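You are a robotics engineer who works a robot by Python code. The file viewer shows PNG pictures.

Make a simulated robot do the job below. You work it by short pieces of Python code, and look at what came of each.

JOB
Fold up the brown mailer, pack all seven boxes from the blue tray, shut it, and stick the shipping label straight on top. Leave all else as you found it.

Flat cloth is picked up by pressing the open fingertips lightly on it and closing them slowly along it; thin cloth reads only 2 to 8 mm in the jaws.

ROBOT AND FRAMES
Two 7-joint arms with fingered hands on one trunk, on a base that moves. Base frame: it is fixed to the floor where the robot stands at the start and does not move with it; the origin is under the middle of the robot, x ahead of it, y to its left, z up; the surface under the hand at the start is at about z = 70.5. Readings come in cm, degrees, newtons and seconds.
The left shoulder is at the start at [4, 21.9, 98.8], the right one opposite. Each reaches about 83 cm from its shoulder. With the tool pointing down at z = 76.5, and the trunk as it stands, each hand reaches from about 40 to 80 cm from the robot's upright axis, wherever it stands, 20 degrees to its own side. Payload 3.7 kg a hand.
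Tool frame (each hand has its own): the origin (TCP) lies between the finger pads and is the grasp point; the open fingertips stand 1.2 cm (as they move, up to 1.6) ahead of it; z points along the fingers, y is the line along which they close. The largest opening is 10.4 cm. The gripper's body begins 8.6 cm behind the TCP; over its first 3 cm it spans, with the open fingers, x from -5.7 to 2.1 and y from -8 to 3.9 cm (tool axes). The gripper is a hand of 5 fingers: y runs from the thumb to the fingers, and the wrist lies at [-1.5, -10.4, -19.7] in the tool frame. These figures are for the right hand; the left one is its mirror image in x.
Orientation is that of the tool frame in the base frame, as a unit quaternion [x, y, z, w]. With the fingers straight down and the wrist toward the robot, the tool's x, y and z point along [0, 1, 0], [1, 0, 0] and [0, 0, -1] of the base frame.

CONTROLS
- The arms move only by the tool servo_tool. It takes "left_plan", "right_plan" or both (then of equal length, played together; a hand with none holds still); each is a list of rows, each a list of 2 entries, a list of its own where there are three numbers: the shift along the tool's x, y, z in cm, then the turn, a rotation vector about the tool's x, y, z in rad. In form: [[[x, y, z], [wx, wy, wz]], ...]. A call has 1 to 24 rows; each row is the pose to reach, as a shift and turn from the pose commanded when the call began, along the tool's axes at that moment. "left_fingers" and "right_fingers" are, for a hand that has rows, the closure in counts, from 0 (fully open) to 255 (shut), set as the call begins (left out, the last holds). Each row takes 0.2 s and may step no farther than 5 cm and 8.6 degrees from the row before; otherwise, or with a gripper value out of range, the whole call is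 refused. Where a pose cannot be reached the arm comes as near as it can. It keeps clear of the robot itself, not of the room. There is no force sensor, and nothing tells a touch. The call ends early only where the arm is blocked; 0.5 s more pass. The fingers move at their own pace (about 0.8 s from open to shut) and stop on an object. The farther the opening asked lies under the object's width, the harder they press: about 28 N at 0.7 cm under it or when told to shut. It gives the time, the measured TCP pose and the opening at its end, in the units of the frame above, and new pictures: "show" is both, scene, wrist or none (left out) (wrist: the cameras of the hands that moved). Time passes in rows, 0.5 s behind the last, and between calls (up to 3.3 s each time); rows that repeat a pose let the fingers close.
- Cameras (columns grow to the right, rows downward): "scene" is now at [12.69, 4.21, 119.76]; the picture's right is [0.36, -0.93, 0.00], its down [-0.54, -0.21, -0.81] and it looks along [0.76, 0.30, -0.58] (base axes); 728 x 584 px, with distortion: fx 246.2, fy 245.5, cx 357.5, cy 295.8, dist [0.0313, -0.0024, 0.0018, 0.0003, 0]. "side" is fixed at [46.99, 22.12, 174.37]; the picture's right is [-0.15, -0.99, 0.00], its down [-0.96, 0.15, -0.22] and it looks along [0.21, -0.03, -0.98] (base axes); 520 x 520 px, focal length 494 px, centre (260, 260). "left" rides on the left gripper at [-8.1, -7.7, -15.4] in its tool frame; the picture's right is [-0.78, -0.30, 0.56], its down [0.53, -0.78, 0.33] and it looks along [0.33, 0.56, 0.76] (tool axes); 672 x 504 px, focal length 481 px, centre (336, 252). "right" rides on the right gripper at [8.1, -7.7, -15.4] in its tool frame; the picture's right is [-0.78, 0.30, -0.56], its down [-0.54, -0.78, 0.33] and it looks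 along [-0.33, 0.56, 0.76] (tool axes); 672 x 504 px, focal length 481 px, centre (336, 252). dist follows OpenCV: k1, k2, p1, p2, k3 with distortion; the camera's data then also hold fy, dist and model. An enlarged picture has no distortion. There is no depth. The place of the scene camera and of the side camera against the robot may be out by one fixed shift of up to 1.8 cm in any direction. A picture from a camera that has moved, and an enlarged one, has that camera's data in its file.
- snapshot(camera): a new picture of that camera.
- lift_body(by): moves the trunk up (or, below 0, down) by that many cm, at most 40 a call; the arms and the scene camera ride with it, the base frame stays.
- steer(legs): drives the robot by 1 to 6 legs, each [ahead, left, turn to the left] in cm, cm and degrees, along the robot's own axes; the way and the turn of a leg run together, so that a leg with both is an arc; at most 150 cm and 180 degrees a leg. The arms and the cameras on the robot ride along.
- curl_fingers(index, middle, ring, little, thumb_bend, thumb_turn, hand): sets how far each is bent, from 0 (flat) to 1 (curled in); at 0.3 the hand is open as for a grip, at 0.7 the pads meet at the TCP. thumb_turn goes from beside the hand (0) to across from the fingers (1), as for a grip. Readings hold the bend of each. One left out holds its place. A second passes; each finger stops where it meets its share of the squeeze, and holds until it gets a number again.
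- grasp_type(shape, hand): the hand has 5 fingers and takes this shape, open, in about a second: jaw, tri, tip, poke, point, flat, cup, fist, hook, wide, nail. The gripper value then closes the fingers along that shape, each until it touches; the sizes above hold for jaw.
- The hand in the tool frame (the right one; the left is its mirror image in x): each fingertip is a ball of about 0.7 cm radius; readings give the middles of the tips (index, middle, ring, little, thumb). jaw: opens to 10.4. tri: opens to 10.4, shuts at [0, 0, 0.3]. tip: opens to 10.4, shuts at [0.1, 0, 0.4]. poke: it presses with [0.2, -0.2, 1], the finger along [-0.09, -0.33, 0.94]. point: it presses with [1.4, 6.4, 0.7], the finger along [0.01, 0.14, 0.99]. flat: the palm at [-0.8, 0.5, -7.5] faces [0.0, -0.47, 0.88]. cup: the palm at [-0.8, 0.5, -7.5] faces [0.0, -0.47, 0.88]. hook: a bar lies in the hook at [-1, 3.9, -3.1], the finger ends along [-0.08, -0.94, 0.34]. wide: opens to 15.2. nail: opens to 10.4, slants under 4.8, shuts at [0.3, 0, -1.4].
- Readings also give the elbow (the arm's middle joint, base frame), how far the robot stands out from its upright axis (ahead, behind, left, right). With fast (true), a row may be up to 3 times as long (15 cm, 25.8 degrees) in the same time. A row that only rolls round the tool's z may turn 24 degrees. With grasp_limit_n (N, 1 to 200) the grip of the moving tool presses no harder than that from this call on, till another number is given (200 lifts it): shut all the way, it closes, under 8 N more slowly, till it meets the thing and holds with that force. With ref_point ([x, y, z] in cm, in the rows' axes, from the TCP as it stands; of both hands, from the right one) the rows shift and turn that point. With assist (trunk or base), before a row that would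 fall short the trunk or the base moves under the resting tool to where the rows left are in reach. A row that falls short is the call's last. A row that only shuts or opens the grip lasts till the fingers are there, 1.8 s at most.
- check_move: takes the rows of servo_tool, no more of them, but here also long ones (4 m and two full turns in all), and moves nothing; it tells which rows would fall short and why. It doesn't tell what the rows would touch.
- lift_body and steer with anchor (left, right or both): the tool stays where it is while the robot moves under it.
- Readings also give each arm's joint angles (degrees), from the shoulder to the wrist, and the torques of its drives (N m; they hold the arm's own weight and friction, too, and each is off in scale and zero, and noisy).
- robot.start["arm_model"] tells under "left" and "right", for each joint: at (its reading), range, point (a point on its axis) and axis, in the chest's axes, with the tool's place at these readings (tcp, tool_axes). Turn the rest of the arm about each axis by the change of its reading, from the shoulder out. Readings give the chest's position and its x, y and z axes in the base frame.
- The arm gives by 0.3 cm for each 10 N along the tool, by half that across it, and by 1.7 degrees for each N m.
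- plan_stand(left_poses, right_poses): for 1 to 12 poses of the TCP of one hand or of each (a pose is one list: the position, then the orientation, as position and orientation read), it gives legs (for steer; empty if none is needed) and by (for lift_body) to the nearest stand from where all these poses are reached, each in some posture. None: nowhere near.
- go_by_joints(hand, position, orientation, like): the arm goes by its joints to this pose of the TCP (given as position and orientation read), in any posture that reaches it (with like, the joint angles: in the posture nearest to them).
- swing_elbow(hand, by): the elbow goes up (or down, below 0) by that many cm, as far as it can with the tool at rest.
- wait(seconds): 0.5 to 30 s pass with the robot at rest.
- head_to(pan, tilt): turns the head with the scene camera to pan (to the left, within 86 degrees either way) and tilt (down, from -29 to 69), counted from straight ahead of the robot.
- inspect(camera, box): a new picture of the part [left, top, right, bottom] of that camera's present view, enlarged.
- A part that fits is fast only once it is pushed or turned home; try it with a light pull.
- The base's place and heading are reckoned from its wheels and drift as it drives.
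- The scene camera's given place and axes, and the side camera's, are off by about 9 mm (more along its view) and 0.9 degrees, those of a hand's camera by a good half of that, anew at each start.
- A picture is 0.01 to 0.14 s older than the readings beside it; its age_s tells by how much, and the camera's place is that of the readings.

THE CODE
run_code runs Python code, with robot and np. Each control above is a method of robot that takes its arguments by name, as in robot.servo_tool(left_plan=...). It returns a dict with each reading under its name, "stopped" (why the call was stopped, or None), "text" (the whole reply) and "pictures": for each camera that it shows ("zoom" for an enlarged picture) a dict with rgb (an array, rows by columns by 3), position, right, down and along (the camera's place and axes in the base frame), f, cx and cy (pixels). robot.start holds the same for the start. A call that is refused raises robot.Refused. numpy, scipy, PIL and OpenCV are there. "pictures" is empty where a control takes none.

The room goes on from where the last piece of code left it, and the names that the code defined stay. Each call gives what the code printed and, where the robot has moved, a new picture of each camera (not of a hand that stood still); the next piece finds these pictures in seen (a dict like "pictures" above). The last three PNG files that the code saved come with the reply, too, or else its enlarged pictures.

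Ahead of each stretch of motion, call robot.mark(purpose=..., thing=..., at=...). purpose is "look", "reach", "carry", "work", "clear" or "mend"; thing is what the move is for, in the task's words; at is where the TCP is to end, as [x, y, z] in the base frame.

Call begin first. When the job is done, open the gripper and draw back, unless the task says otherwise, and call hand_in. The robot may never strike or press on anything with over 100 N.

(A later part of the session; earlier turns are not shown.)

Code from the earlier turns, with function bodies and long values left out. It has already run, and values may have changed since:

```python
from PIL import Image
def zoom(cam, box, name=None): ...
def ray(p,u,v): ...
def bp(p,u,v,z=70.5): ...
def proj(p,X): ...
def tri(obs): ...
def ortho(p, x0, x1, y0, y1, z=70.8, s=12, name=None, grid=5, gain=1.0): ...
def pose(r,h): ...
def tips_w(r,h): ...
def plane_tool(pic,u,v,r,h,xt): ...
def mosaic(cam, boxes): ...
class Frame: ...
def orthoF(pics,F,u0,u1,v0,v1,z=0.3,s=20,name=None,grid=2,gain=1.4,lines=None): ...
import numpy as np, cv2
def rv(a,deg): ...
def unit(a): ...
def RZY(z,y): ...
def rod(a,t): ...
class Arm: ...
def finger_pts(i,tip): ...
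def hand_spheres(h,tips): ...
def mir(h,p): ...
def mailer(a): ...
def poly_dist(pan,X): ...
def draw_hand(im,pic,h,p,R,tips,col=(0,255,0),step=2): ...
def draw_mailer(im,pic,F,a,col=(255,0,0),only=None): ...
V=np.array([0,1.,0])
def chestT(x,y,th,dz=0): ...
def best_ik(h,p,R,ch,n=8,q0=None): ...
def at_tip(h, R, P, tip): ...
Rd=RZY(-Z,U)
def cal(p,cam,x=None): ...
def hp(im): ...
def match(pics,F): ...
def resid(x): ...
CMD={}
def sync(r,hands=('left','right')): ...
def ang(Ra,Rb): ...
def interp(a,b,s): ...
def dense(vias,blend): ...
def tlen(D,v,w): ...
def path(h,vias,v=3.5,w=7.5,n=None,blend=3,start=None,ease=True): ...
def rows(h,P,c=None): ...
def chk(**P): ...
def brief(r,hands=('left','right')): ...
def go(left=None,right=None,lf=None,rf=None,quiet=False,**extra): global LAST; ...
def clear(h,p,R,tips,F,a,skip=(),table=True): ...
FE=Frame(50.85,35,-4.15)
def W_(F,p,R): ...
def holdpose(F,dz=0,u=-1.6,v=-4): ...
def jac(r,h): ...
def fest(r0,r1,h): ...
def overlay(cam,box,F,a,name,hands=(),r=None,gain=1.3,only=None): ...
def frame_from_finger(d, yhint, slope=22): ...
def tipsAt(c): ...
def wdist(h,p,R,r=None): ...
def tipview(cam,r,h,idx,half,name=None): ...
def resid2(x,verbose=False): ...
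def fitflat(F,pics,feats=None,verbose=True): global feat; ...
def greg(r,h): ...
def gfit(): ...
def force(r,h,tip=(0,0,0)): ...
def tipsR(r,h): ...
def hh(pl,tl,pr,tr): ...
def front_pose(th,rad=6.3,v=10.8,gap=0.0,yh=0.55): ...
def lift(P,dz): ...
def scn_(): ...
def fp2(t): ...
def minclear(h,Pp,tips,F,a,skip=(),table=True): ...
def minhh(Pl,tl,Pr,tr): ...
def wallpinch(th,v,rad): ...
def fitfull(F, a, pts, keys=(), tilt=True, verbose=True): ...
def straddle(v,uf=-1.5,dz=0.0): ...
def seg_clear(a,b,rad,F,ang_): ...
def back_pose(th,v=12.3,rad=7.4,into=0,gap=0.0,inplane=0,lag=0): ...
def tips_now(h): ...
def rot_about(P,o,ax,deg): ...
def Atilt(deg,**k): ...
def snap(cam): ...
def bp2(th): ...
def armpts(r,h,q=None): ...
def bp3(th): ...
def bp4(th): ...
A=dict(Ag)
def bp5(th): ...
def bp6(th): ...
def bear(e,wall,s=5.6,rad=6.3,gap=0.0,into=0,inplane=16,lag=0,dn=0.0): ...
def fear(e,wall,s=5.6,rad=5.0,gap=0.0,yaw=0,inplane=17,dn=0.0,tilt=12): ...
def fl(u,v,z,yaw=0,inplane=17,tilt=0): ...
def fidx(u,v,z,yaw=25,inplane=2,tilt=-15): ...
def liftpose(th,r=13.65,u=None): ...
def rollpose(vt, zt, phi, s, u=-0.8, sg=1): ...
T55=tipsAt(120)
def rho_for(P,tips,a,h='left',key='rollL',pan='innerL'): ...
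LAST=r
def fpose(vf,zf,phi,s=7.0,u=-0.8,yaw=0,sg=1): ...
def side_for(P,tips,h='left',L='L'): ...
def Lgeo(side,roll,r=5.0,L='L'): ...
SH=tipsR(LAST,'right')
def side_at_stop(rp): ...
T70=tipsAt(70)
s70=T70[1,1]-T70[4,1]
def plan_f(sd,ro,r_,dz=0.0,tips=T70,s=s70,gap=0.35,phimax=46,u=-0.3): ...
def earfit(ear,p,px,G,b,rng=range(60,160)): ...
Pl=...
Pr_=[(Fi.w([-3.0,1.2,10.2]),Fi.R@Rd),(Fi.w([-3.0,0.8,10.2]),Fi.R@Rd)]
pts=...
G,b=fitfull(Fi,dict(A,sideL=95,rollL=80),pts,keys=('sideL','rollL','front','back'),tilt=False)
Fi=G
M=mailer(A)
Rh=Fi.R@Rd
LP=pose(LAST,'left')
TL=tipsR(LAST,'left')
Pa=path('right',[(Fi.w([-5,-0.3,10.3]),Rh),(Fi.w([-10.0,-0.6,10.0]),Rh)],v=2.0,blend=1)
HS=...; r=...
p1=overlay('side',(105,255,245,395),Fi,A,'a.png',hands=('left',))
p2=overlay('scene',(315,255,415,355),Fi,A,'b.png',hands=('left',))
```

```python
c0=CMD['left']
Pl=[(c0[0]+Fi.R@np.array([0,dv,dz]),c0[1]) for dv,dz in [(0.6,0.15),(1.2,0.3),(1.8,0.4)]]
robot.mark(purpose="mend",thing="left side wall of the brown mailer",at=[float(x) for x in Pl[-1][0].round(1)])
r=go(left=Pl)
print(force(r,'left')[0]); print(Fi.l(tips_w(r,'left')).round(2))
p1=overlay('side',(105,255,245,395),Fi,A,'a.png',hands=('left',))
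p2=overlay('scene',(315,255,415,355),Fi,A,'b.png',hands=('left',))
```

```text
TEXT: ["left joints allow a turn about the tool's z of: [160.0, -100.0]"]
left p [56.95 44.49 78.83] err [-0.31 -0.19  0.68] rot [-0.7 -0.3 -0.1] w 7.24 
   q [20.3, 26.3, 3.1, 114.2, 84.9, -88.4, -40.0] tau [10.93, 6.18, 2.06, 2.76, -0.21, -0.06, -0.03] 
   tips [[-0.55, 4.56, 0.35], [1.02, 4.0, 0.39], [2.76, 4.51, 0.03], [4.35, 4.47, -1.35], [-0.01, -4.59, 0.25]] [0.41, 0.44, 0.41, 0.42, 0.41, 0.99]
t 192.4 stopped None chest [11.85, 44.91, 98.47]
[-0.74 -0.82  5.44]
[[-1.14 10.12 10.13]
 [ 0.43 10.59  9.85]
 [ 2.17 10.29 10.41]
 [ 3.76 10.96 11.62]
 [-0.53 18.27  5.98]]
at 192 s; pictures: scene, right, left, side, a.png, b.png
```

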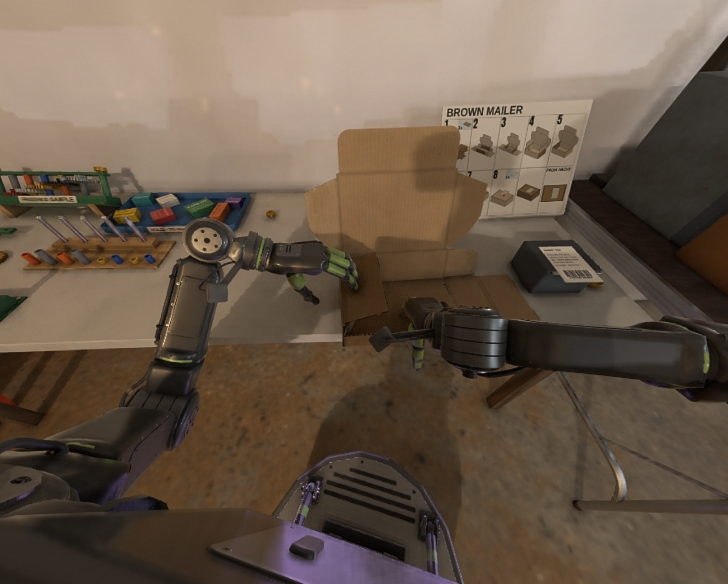

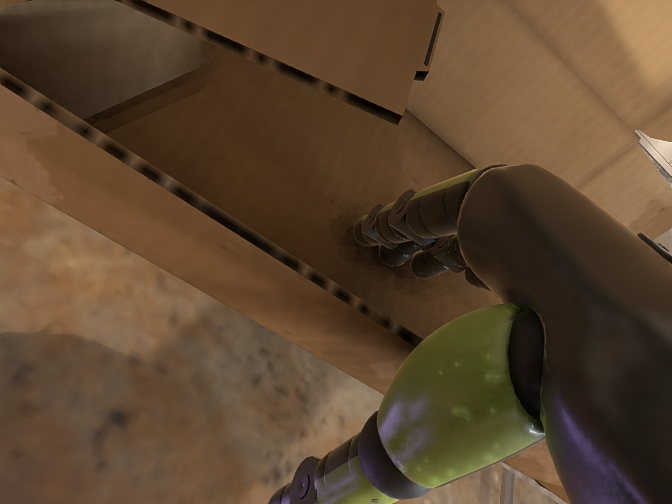

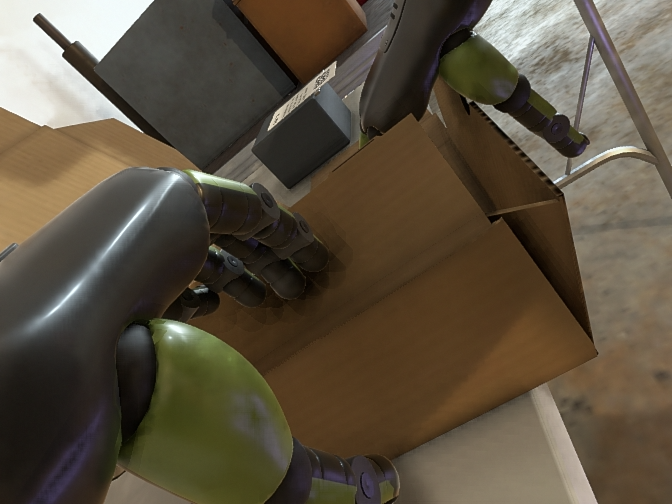

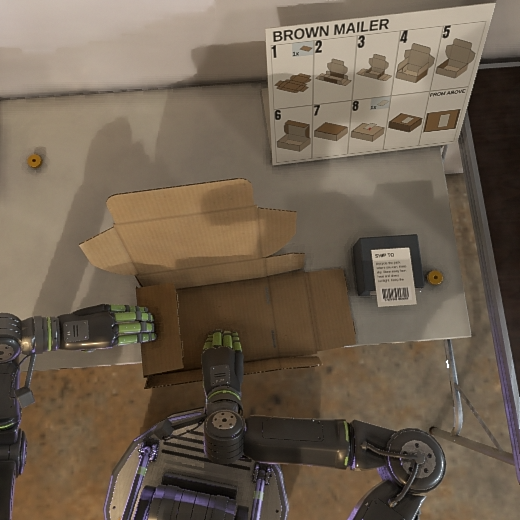

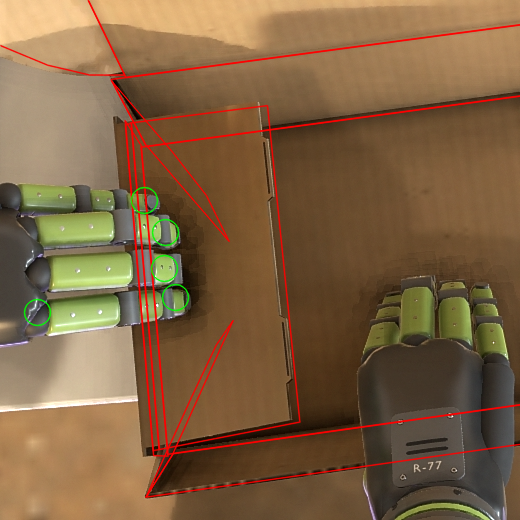

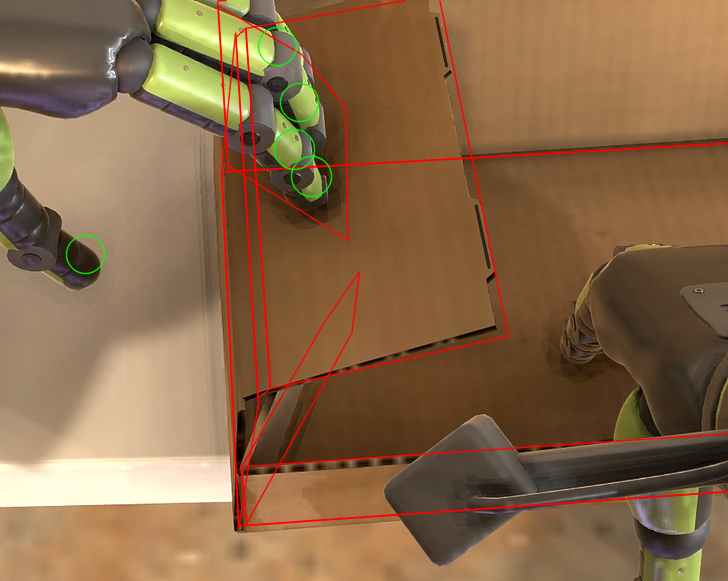

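```python
robot.mark(purpose="work",thing="front wall of the brown mailer",at=[float(x) for x in HS[0].round(1)])
r=robot.curl_fingers(thumb_bend=0.6,hand='right'); LAST=r; brief(r)
print(Fi.l(tips_w(r,'right')).round(2))
a=dict(A,front=88,sideL=90,earFL=105,earBL=112,rollL=76)
p1=overlay('side',(105,255,245,395),Fi,a,'a.png',hands=('left',))
p2=overlay('scene',(315,255,455,375),Fi,a,'b.png',hands=('left','right'))
```

```text
left p [56.87 44.7  78.65] err [-0.39  0.02  0.5 ] rot [-0.3 -0.3 -0.1] w 7.45 
   q [20.3, 26.3, 3.0, 114.1, 84.8, -88.5, -40.0] tau [12.53, 4.97, 2.3, 3.62, 0.12, 0.73, 0.02] 
   tips [[-0.55, 4.56, 0.35], [1.1, 4.41, 0.41], [2.76, 4.51, 0.03], [4.35, 4.47, -1.35], [-0.01, -4.59, 0.25]] [0.41, 0.42, 0.41, 0.42, 0.41, 0.99]
right p [49.2  29.88 71.53] err [0.04 0.13 0.68] rot [-0.2 -2.8 -0.1] w 6.35 
   q [77.1, 29.7, -93.7, 126.8, -144.4, 82.3, -97.4] tau [5.67, -1.6, 2.28, -2.62, 0.76, -0.48, 0.02] 
   tips [[0.54, 5.77, 0.32], [-1.18, 5.84, 0.36], [-2.67, 5.92, 0.02], [-4.31, 5.65, -1.94], [0.5, -2.03, 0.32]] [0.3, 0.3, 0.3, 0.31, 0.6, 0.98]
t 193.7 stopped None chest [11.87, 44.92, 98.47]
[[-2.19  0.06  0.99]
 [-2.12 -1.66  0.95]
 [-2.06 -3.15  1.3 ]
 [-2.43 -4.79  3.25]
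 [-9.98  0.04  0.61]]
at 194 s; pictures: scene, right, side, a.png, b.png
```

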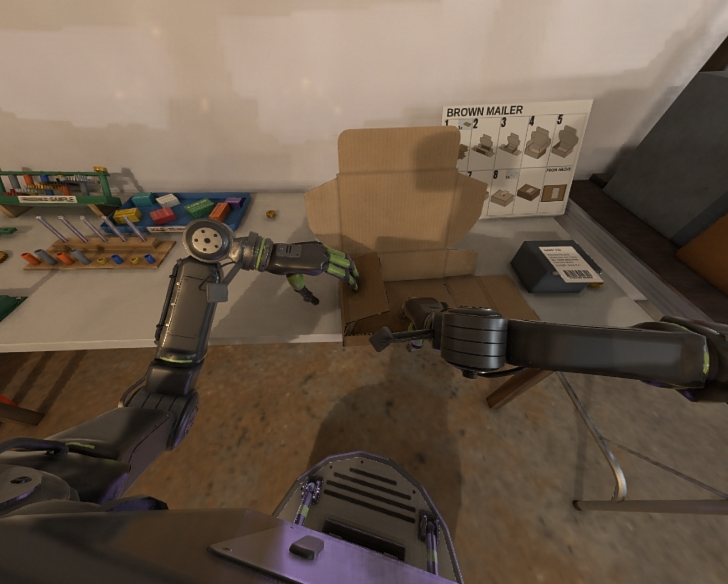

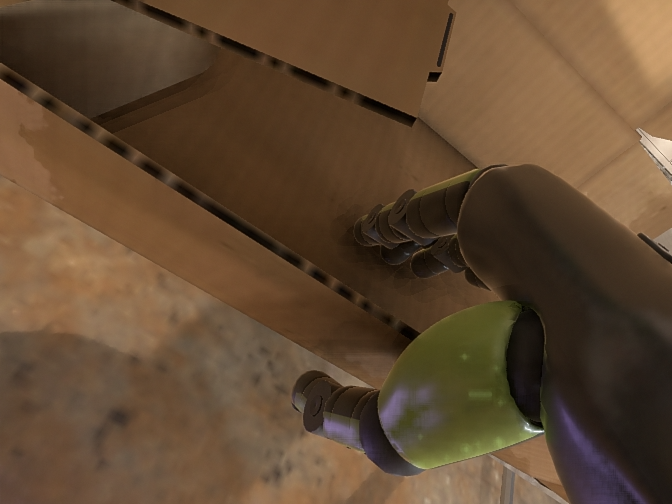

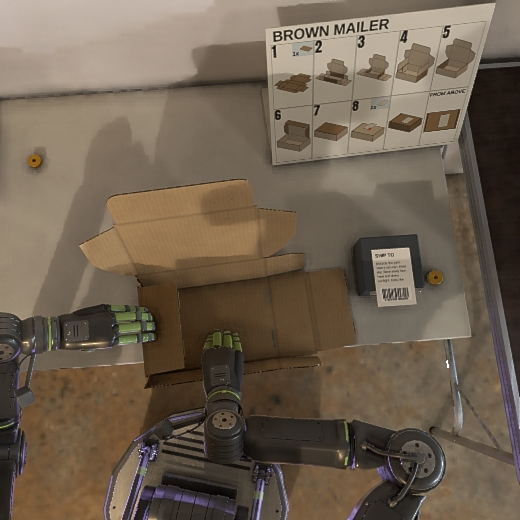

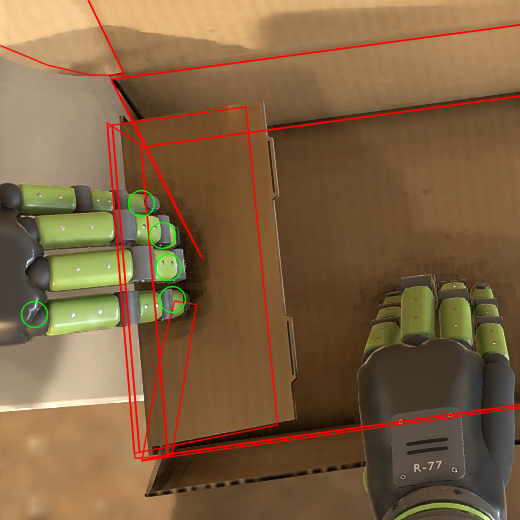

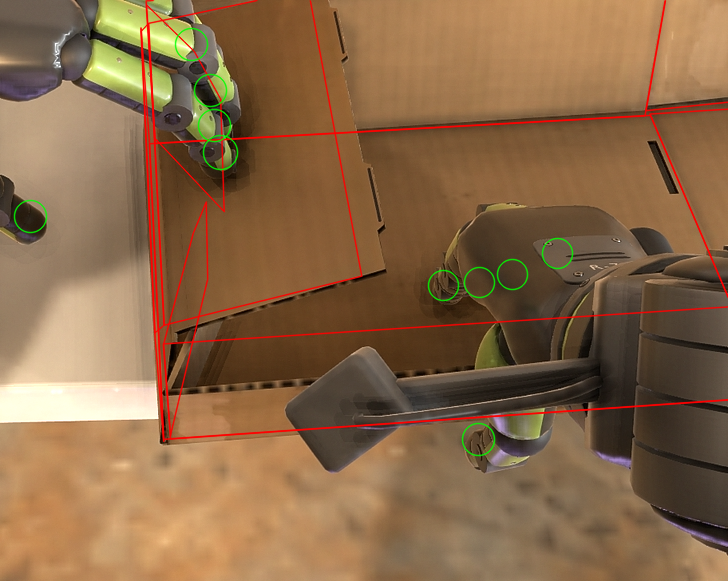

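```python
TR=tipsR(LAST,'right')
piv=CMD['right'][0]+CMD['right'][1]@np.array([-0.3,5.85,0.35])
def tipfw(deg):
    Rr=rv(Fi.R@V,deg); return piv+Rr@(CMD['right'][0]-piv),Rr@CMD['right'][1]
Pr_=[tipfw(d) for d in (6,12,18,24)]
LP=pose(LAST,'left'); TL=tipsR(LAST,'left')
for P in Pr_:
    Pa_=lift(P,0.8); print(Fi.l(Pa_[0]+Pa_[1]@TR[4]).round(2),clear('right',*Pa_,TR,Fi,dict(A,front=88,sideL=90,rollL=78)),hh(LP,TL,Pa_,TR))
_=chk(right=Pr_)
```

```text
[-9.98 -0.1   1.65] {'base': (-0.17, 'middle'), 'front': (-0.16, 'thumbMC'), 'table': (0.09, 'middle')} (8.7, 'index', 'palm')
[-9.85 -0.1   2.47] {'front': (-0.38, 'thumbMC'), 'base': (-0.17, 'middle'), 'table': (0.09, 'middle')} (8.4, 'index', 'palm')
[-9.64 -0.1   3.26] {'front': (-0.51, 'thumbP'), 'base': (-0.17, 'middle'), 'table': (0.09, 'middle')} (8.1, 'index', 'palm')
[-9.34 -0.1   4.03] {'front': (-0.95, 'thumbP'), 'base': (-0.17, 'middle'), 'table': (0.09, 'middle')} (8.0, 'index', 'palm')
every row is in reach
right fingertips at the last pose, as now bent (base frame): [[54.9, 30.2, 70.4], [54.9, 28.5, 70.3], [55.1, 26.9, 70.6], [55.6, 25.3, 72.5], [47.8, 30.3, 73.6]]
at 194 s; pictures: scene, side
```

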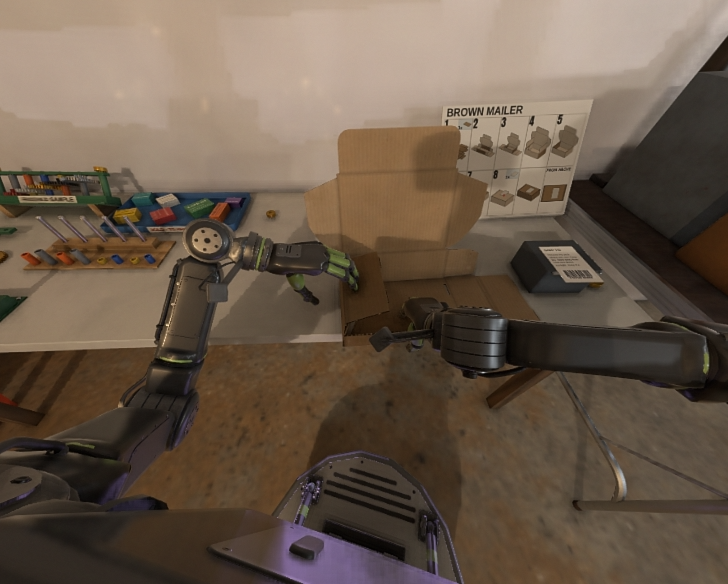

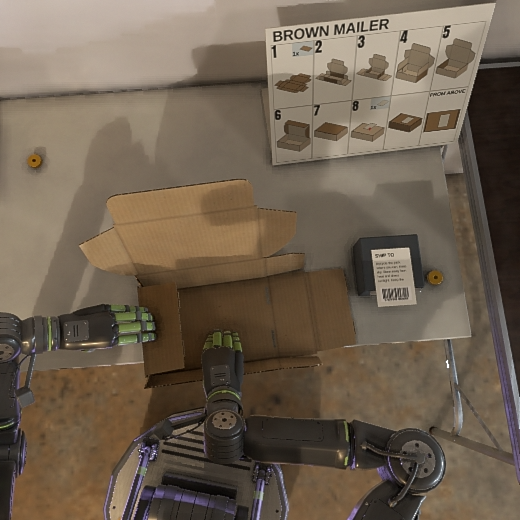

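```python
robot.mark(purpose="work",thing="front wall of the brown mailer",at=[float(x) for x in Pr_[-1][0].round(1)])
r=go(right=Pr_)
print(force(r,'left')[0],force(r,'right',(-1,6,0.3))[0]); print(Fi.l(tips_w(r,'right')).round(2)); print(Fi.l(tips_w(r,'left')).round(2))
a=dict(A,front=88,sideL=90,earFL=105,earBL=112,rollL=76)
p1=overlay('side',(105,255,245,395),Fi,a,'a.png',hands=('left',))
p2=overlay('scene',(315,255,455,375),Fi,a,'b.png',hands=('left','right'))
```

```text
TEXT: ["right joints allow a turn about the tool's z of: [130.0, -40.0]"]
right p [50.09 29.83 73.95] err [0.28 0.1  0.75] rot [-0.1 -3.3  0.1] w 6.26 
   q [83.5, 23.3, -87.1, 107.5, -110.4, 85.4, -114.2] tau [4.24, -1.76, 1.53, -2.47, 0.56, -0.14, 0.15] 
   tips [[0.54, 5.77, 0.32], [-1.18, 5.84, 0.36], [-2.67, 5.92, 0.02], [-4.31, 5.65, -1.94], [0.49, -2.0, 0.53]] [0.3, 0.3, 0.3, 0.31, 0.66, 0.98]
t 195.0 stopped None chest [12.0, 44.93, 98.41]
[-0.05  5.29  6.17] [-5.88 -1.95 26.69]
[[-1.79  0.05  1.11]
 [-1.74 -1.67  1.05]
 [-1.54 -3.16  1.34]
 [-1.1  -4.8   3.27]
 [-9.13 -0.01  3.66]]
[[-0.92 10.57  9.96]
 [ 0.74 10.79  9.74]
 [ 2.39 10.76 10.22]
 [ 3.98 11.43 11.43]
 [-0.35 18.72  5.8 ]]
at 195 s; pictures: scene, right, side, a.png, b.png
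```

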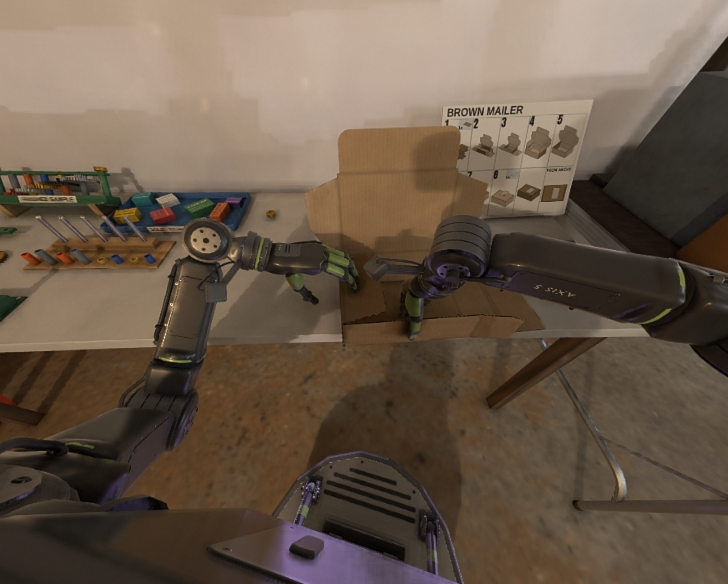

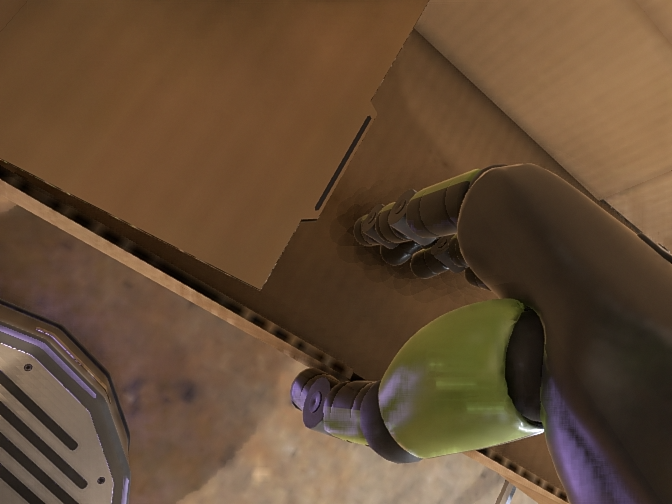

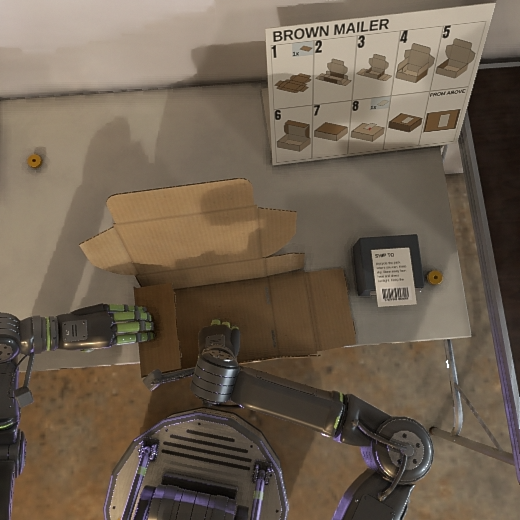

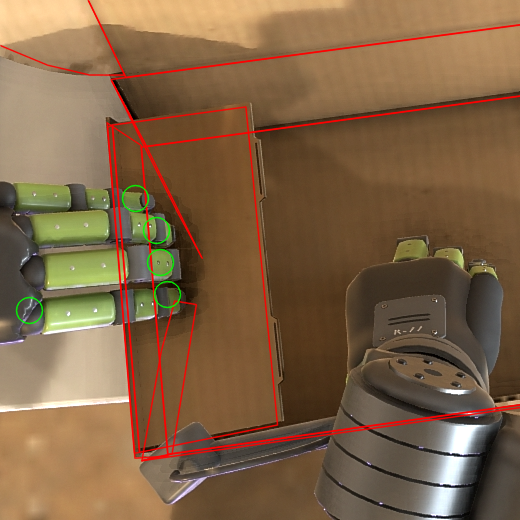

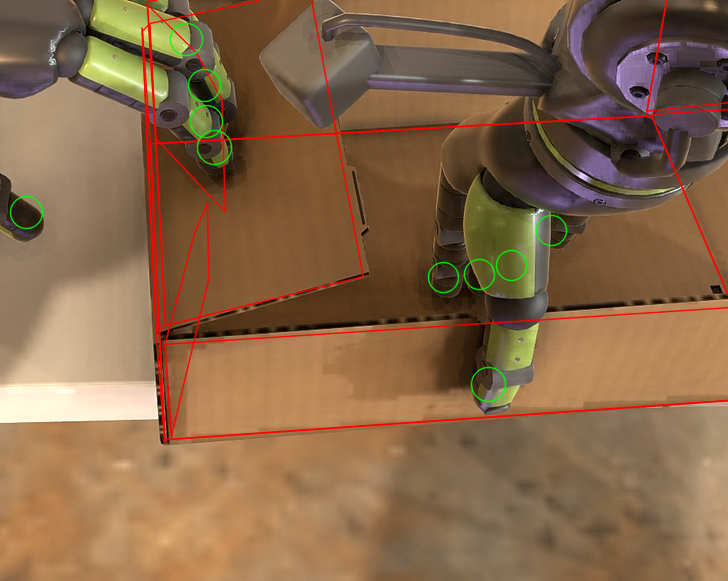

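```python
A.update(front=90,sideL=90,earFL=100,earBL=112,rollL=77); RP=pose(LAST,'right'); SH0=SH; SH=tipsR(LAST,'right')
Pl=[W_(Fi,*fpose(v_,z_,ph,s=s70,u=-0.3)) for v_,z_,ph in [(9.2,10.1,28),(7.8,10.4,28),(7.3,9.8,27),(7.2,9.0,24),(7.1,8.2,21),(7.1,7.5,18)]]
print(minhh(Pl,T70,[RP],SH))
robot.mark(purpose="work",thing="left inner wall of the brown mailer",at=[float(x) for x in Pl[-1][0].round(1)])
r=go(left=Pl)
print(force(r,'left')[0],force(r,'right',(-1,6,0.3))[0]); print(Fi.l(tips_w(r,'left')).round(2))
a=dict(A,rollL=102,back=88)
p1=overlay('side',(105,255,245,395),Fi,a,'a.png',hands=('left',))
p2=overlay('scene',(315,245,455,365),None,a,'b.png',hands=('left',))
```

```text
(4.6, 'indexM', 'palm', 5)
TEXT: ["left joints allow a turn about the tool's z of: [170.0, -90.0]"]
left p [56.99 41.42 77.6 ] err [-0.15 -0.08  0.56] rot [-1.  -0.3  0.2] w 7.56 
   q [26.6, 24.8, -6.5, 114.2, 75.3, -90.3, -33.1] tau [10.12, 4.03, 1.03, 2.55, -0.09, -0.57, -0.04] 
   tips [[-0.55, 4.56, 0.35], [1.12, 4.69, 0.42], [2.76, 4.51, 0.03], [4.35, 4.47, -1.35], [-0.01, -4.59, 0.25]] [0.41, 0.4, 0.41, 0.42, 0.41, 0.99]
t 196.7 stopped None chest [11.99, 44.95, 98.5]
[1.15 0.33 8.84] [-4.32 -1.15 26.34]
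[[-0.98  6.82  8.25]
 [ 0.69  6.68  8.24]
 [ 2.32  6.99  8.55]
 [ 3.9   7.48  9.85]
 [-0.46 15.51  5.37]]
at 197 s; pictures: scene, left, side, a.png, b.png
```

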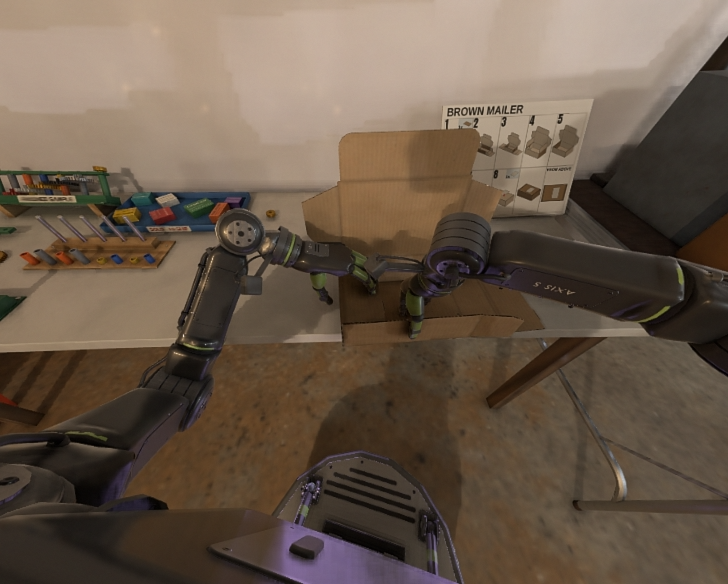

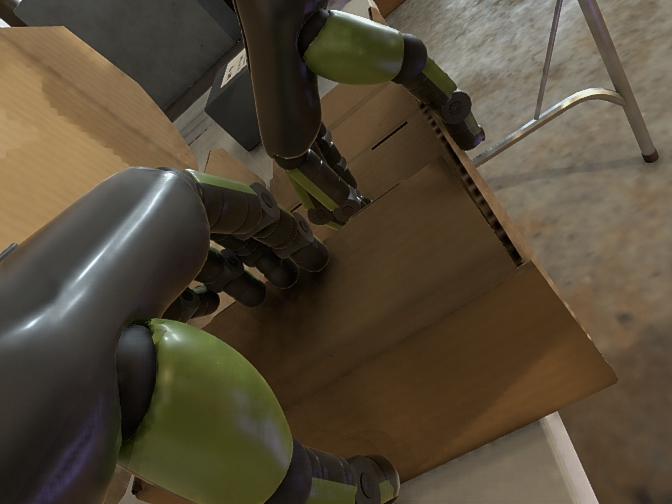

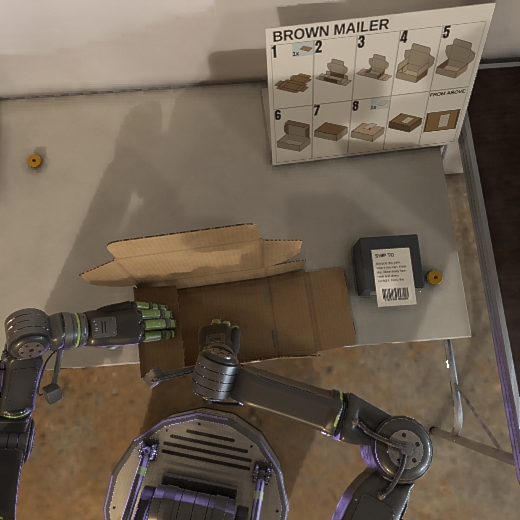

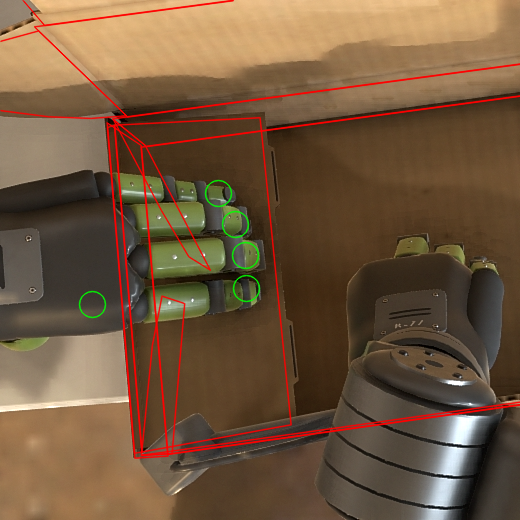

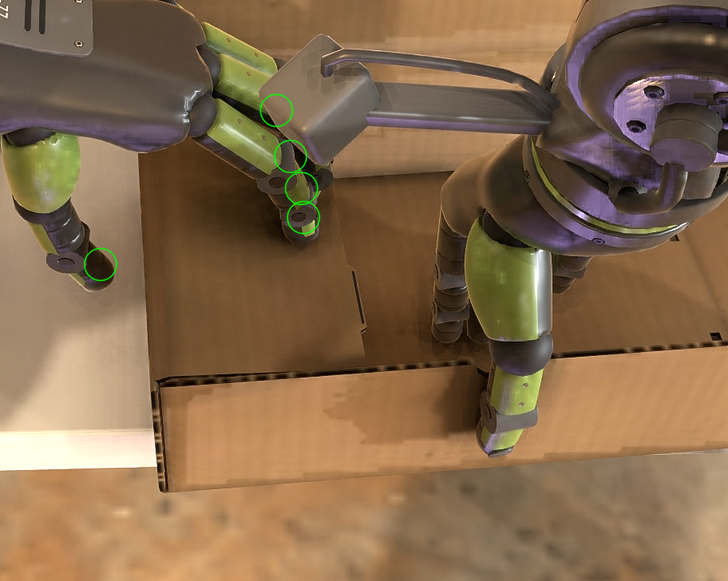

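```python
A.update(back=88,rollL=97,earFL=95,earBL=110)
Pl=[W_(Fi,*rollpose(vt,zt,ph,7.0,u=-0.4)) for vt,zt,ph in [(14.6,5.1,18),(14.45,4.7,15),(14.4,4.3,12),(14.35,3.9,9)]]
for P in Pl:
    rho=rho_for(P,T55,A); print(rho,Fi.l(P[0]+P[1]@mir('left',T55[1])).round(1),clear('left',*P,T55,Fi,dict(A,rollL=rho,earFL=90,earBL=90)),hh(P,T55,RP,SH))
robot.mark(purpose="work",thing="left inner wall of the brown mailer",at=[float(x) for x in Pl[-1][0].round(1)])
r=go(left=Pl,lf=120)
print(force(r,'left')[0],force(r,'right',(-1,6,0.3))[0]); print(Fi.l(tips_w(r,'left')).round(2))
a=dict(A,rollL=126,back=88,earFL=90,earBL=90)
p1=overlay('side',(105,255,245,395),Fi,a,'a.png',hands=('left',))
p2=overlay('scene',(315,245,455,365),None,a,'b.png',hands=('left',))
```

```text
112 [0.7 7.8 7.2] {'innerL': (0.01, 'middle'), 'sideL': (0.3, 'thumb'), 'earFL': (0.6, 'thumb'), 'earBL': (0.92, 'thumb'), 'stripL': (1.59, 'thumbP')} (5.0, 'indexM', 'palm')
118 [0.7 7.5 6.5] {'innerL': (0.0, 'middle'), 'sideL': (0.14, 'thumb'), 'earFL': (0.44, 'thumb'), 'earBL': (0.79, 'thumb'), 'stripL': (1.37, 'thumbP')} (4.8, 'indexM', 'palm')
124 [0.7 7.4 5.7] {'innerL': (0.04, 'middle'), 'sideL': (0.09, 'thumb'), 'earFL': (0.39, 'thumb'), 'earBL': (0.74, 'thumb'), 'stripL': (1.2, 'thumbP')} (4.6, 'middleM', 'palm')
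130 [0.7 7.3 4.9] {'sideL': (0.03, 'thumb'), 'innerL': (0.15, 'middle'), 'earFL': (0.33, 'thumb'), 'earBL': (0.69, 'thumb'), 'stripL': (0.98, 'thumbP')} (4.3, 'middleP', 'palm')
TEXT: ["left joints allow a turn about the tool's z of: [170.0, -80.0]"]
left p [56.91 40.86 78.07] err [-0.11 -0.05  2.79] rot [-4.7 -1.   0.1] w 6.06 
   q [31.4, 24.8, -11.5, 113.7, 71.7, -93.1, -29.1] tau [-9.5, 5.92, -10.71, -5.7, -2.65, -5.81, -0.47] 
   tips [[-0.58, 3.93, 0.31], [1.18, 4.14, 0.24], [2.81, 3.53, 0.04], [4.3, 4.24, -1.22], [0.0, -3.56, 0.35]] [0.46, 0.44, 0.49, 0.44, 0.48, 1.0]
t 198.0 stopped None chest [11.8, 45.1, 98.52]
[ 3.86  6.5  56.74] [-0.94 -2.06 23.54]
[[-1.09  6.79  8.19]
 [ 0.67  6.61  8.34]
 [ 2.29  7.26  8.42]
 [ 3.76  6.87  9.84]
 [-0.5  14.06  6.39]]
at 198 s; pictures: scene, left, side, a.png, b.png
```

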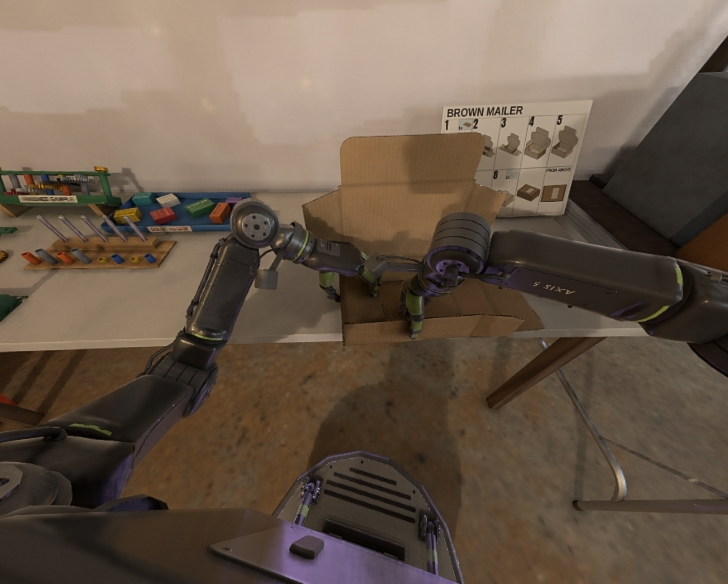

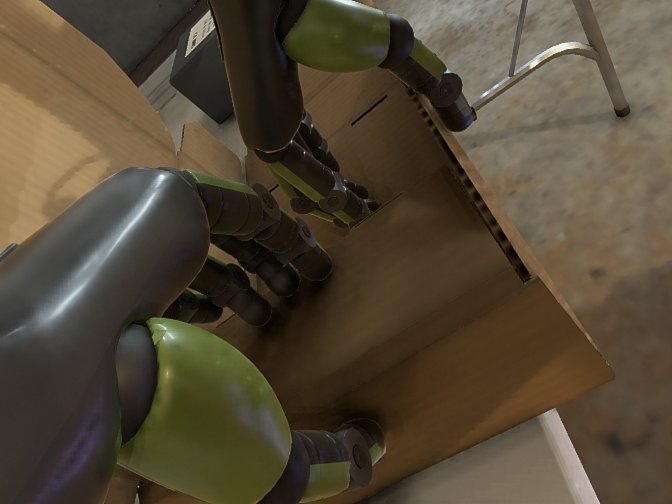

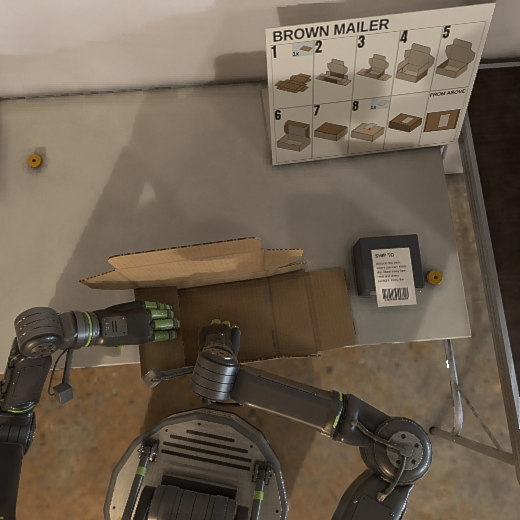

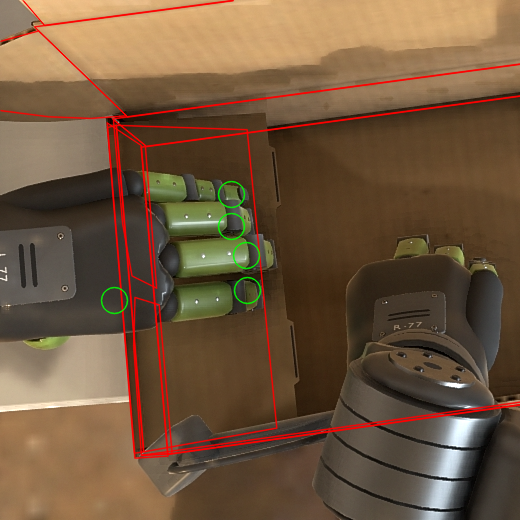

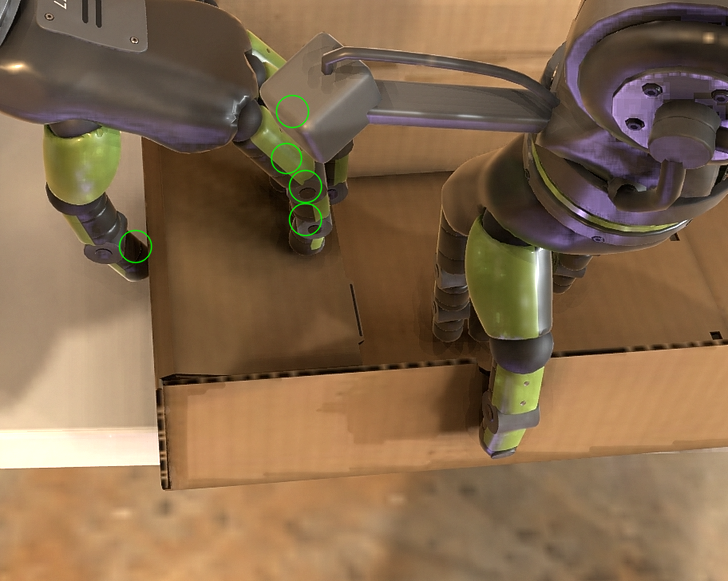

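```python
Pl=[W_(Fi,*fpose(v_,z_,ph,s=7.0,u=-0.4)) for v_,z_,ph in [(7.3,6.4,13),(7.4,7.9,18),(7.5,8.8,22)]]
robot.mark(purpose="mend",thing="left inner wall of the brown mailer, propped on an ear",at=[float(x) for x in Pl[-1][0].round(1)])
r=go(left=Pl)
print(force(r,'left')[0],force(r,'right',(-1,6,0.3))[0]); print(Fi.l(tips_w(r,'left')).round(2))
p1=overlay('side',(125,265,195,335),None,a,'a.png',gain=2)
p2=overlay('scene',(330,265,420,345),None,a,'b.png',gain=1.6)
pr=snap('right'); Image.fromarray(np.clip(pr['rgb']*1.6,0,255).astype(np.uint8)).save('c.png')
```

```text
TEXT: ["left joints allow a turn about the tool's z of: [170.0, -90.0]"]
left p [56.79 41.02 78.42] err [-0.23  0.14 -0.01] rot [-0.  -0.1  0.2] w 5.76 
   q [26.3, 24.2, -5.6, 114.6, 76.8, -88.8, -33.1] tau [17.29, 1.16, 2.51, 4.61, 0.7, 1.63, 0.09] 
   tips [[-0.63, 3.35, 0.42], [1.09, 3.89, 0.39], [2.86, 3.29, -0.04], [4.18, 4.07, -1.23], [-0.06, -3.73, 0.31]] [0.5, 0.46, 0.5, 0.45, 0.48, 1.0]
t 199.5 stopped None chest [12.1, 44.97, 98.31]
[-1.26  4.52 -2.21] [-5.29 -1.28 27.06]
[[-1.26  7.58  8.79]
 [ 0.46  7.1   9.02]
 [ 2.23  7.82  9.2 ]
 [ 3.55  7.55 10.59]
 [-0.7  14.19  6.23]]
at 199 s; pictures: scene, left, side, a.png, b.png, c.png
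```

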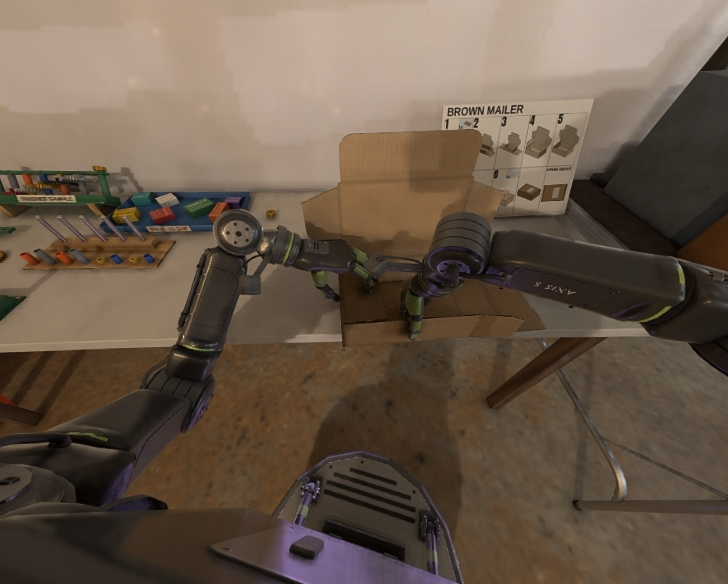

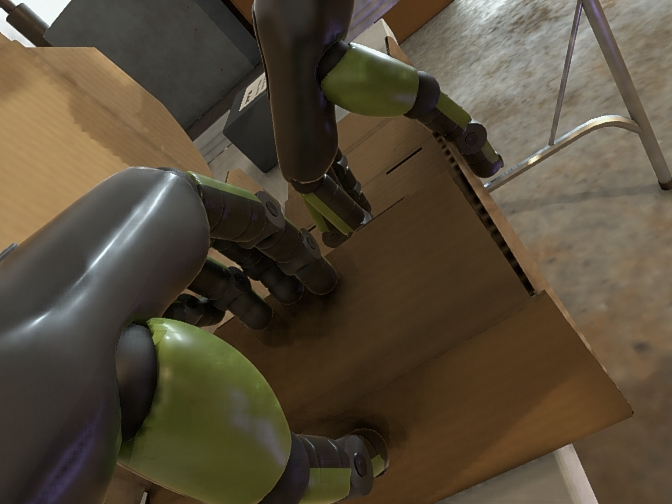

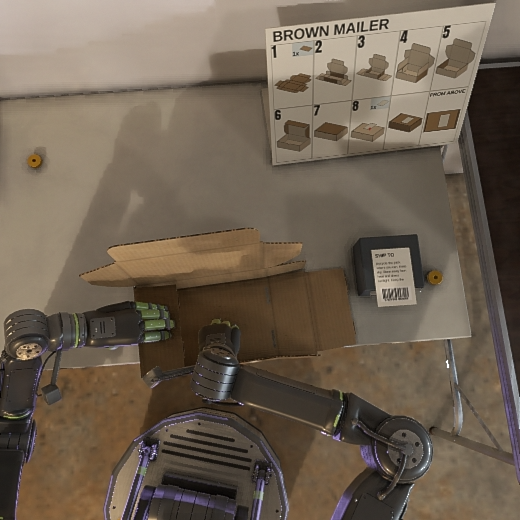

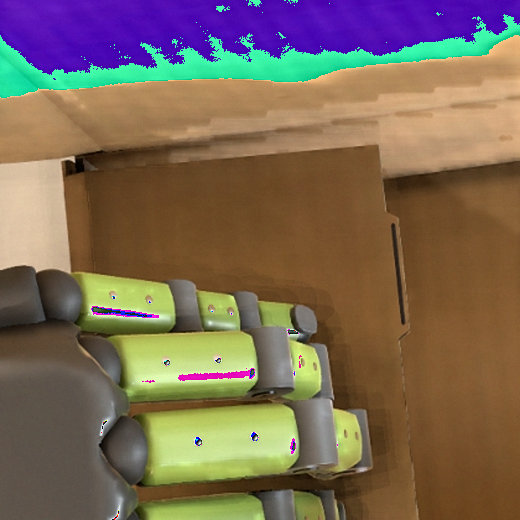

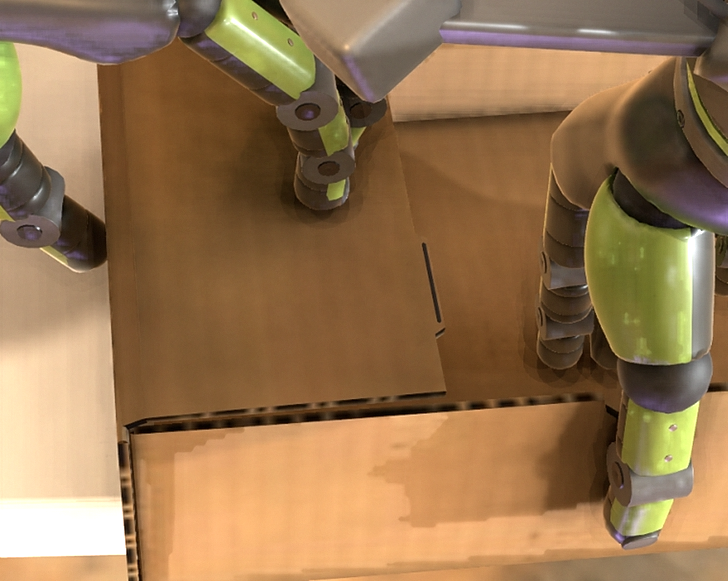

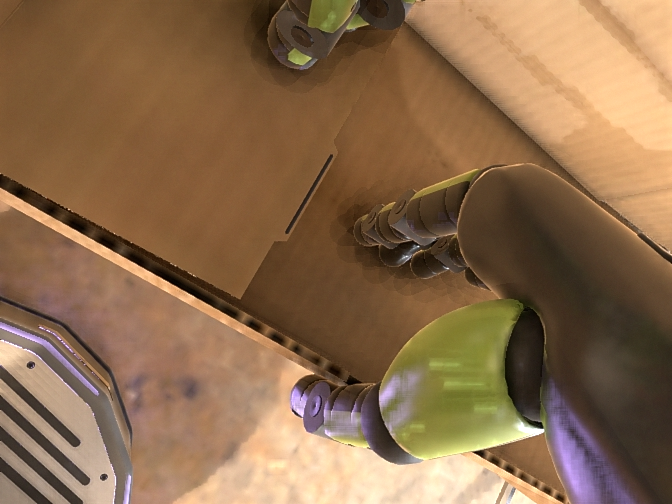

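```python
p1=cal(zoom('side',(70,215,200,345),'a.png'),'side')
p2=cal(zoom('side',(220,215,350,345),'b.png'),'side')
p3=cal(zoom('scene',(290,120,520,300),'c.png'),'scene')
```

```text
at 199 s; pictures: a.png, b.png, c.png
```

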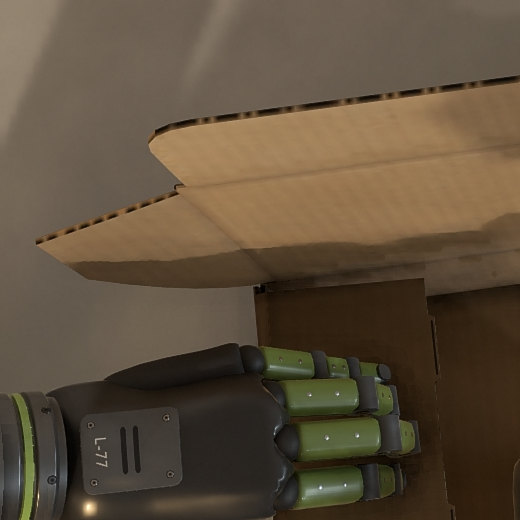

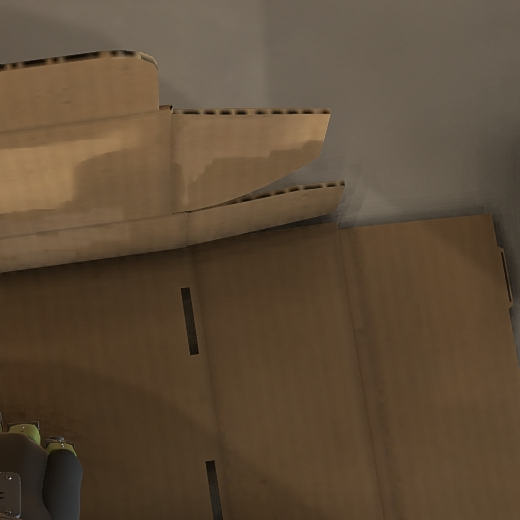

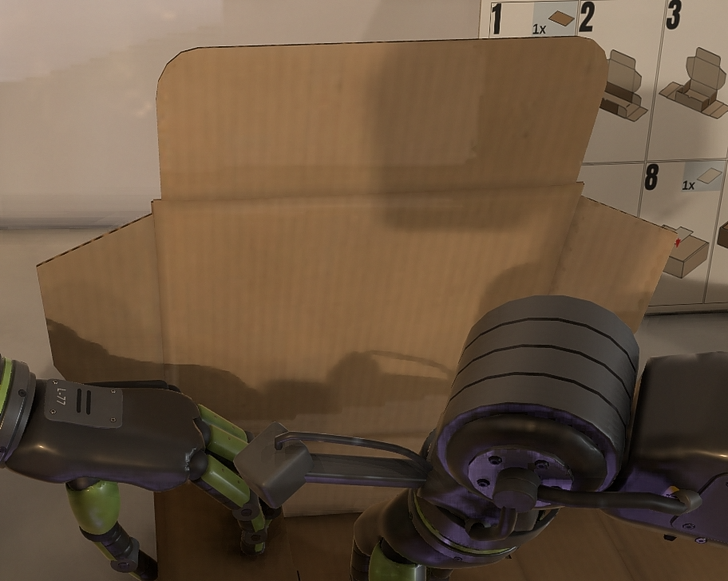

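```python
pts=[(p1,'lid',(33.65,12.25),(175,186)),(p1,'wingL',(30.5,19.2),(37,242)),(p1,'innerL',(8.15,29.45),(424,278)),(p1,'sideL',(8.75,21.25),(255,287)),
(p2,'lid',(33.65,-12.25),(172,106)),(p2,'wingR',(30.5,-19.2),(330,111)),(p2,'back',(16.55,-13.05),(189,211)),(p2,'base',(6.4,-12.72),(185,288)),(p2,'base',(2.9,-12.72),(194,354)),(p2,'innerR',(8.15,-29.45),(491,213)),(p2,'earBR',(14.8,-21.25),(345,183)),
(p3,'lid',(33.65,12.25),(151,201)),(p3,'lid',(33.65,-12.25),(583,182)),(p3,'wingL',(30.5,19.2),(37,266)),(p3,'wingR',(30.5,-19.2),(675,233))]
G,b=fitfull(Fi,dict(A,back=88,rollL=92),pts,keys=('back','lid','wingL','wingR','earBR','rollL'),tilt=False)
for e in (90,110,130,150,165):
    print(e,[ (w,round(mailer(dict(back=w,earBL=e))['earBL']['P'][3][2],2)) for w in (80,84,88,92)], mailer(dict(back=86,earBL=e))['earBL']['P'][3].round(2))
M=mailer(b); print(M['innerL']['P'].round(2))
```

```text
{'x': 57.4, 'y': 30.02, 'th': -1.11, 'back': 87.93, 'lid': -1.49, 'wingL': 5.26, 'wingR': 0.58, 'earBR': -5.14, 'rollL': 96.54} res [0.16 0.05 0.16 0.09 0.13 0.12 0.18 0.07 0.07 0.24 0.17 0.46 0.15 0.32
 0.19]
90 [(80, np.float64(8.38)), (84, np.float64(8.07)), (88, np.float64(7.72)), (92, np.float64(7.33))] [ 3.63 13.05  7.9 ]
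110 [(80, np.float64(8.32)), (84, np.float64(8.03)), (88, np.float64(7.71)), (92, np.float64(7.34))] [ 3.96 11.15  7.88]
130 [(80, np.float64(8.16)), (84, np.float64(7.93)), (88, np.float64(7.67)), (92, np.float64(7.38))] [4.93 9.48 7.81]
150 [(80, np.float64(7.9)), (84, np.float64(7.78)), (88, np.float64(7.62)), (92, np.float64(7.43))] [6.4  8.24 7.71]
165 [(80, np.float64(7.67)), (84, np.float64(7.64)), (88, np.float64(7.58)), (92, np.float64(7.48))] [7.73 7.69 7.61]
[[-8.5  12.9   8.43]
 [ 8.5  12.9   8.43]
 [ 8.15  5.35  7.56]
 [-8.15  5.35  7.56]]
at 199 s; pictures: none, as the robot has not moved
```

```python
Pl=[]
for ro,ph in [(93,24),(89,26),(86,27),(84,28)]:
    F_,E_=Lgeo(90,ro,5.5); Pl.append(W_(Fi,*fpose(F_[1],F_[2]-0.1,ph,s=s70,u=-0.4))); print(F_.round(2))
robot.mark(purpose="mend",thing="left back ear of the brown mailer, folded too far in",at=[float(x) for x in Pl[-1][0].round(1)])
r=go(left=Pl,lf=70)
print(force(r,'left')[0],force(r,'right',(-1,6,0.3))[0]); print(Fi.l(tips_w(r,'left')).round(2))
p1=cal(zoom('side',(70,200,200,330),'a.png'),'side')
p2=overlay('side',(125,265,175,315),None,a,'b.png',gain=1.6)
p3=overlay('scene',(330,265,420,345),None,a,'c.png',gain=1.4)
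```

```text
[0.   7.38 9.  ]
[0.   7.45 9.4 ]
[0.   7.51 9.7 ]
[0.   7.57 9.9 ]
TEXT: ["left joints allow a turn about the tool's z of: [160.0, -100.0]"]
left p [56.93 41.71 78.78] err [-0.11 -0.03  0.16] rot [ 0.1 -0.2  0.2] w 7.53 
   q [22.2, 23.2, -0.5, 114.1, 80.7, -86.9, -38.0] tau [14.84, 3.62, 2.95, 3.84, 0.28, 0.81, 0.0] 
   tips [[-0.62, 4.44, 0.37], [0.99, 4.64, 0.35], [2.82, 4.47, -0.03], [4.18, 4.54, -1.33], [-0.02, -4.49, 0.35]] [0.41, 0.4, 0.41, 0.42, 0.41, 0.99]
t 201.4 stopped None chest [12.13, 44.83, 98.39]
[-1.57  0.16  0.16] [-5.1  -1.31 26.5 ]
[[-1.12  7.44 10.03]
 [ 0.49  7.28 10.15]
 [ 2.32  7.61 10.41]
 [ 3.67  8.16 11.59]
 [-0.54 15.34  5.87]]
at 201 s; pictures: scene, left, side, a.png, b.png, c.png
```

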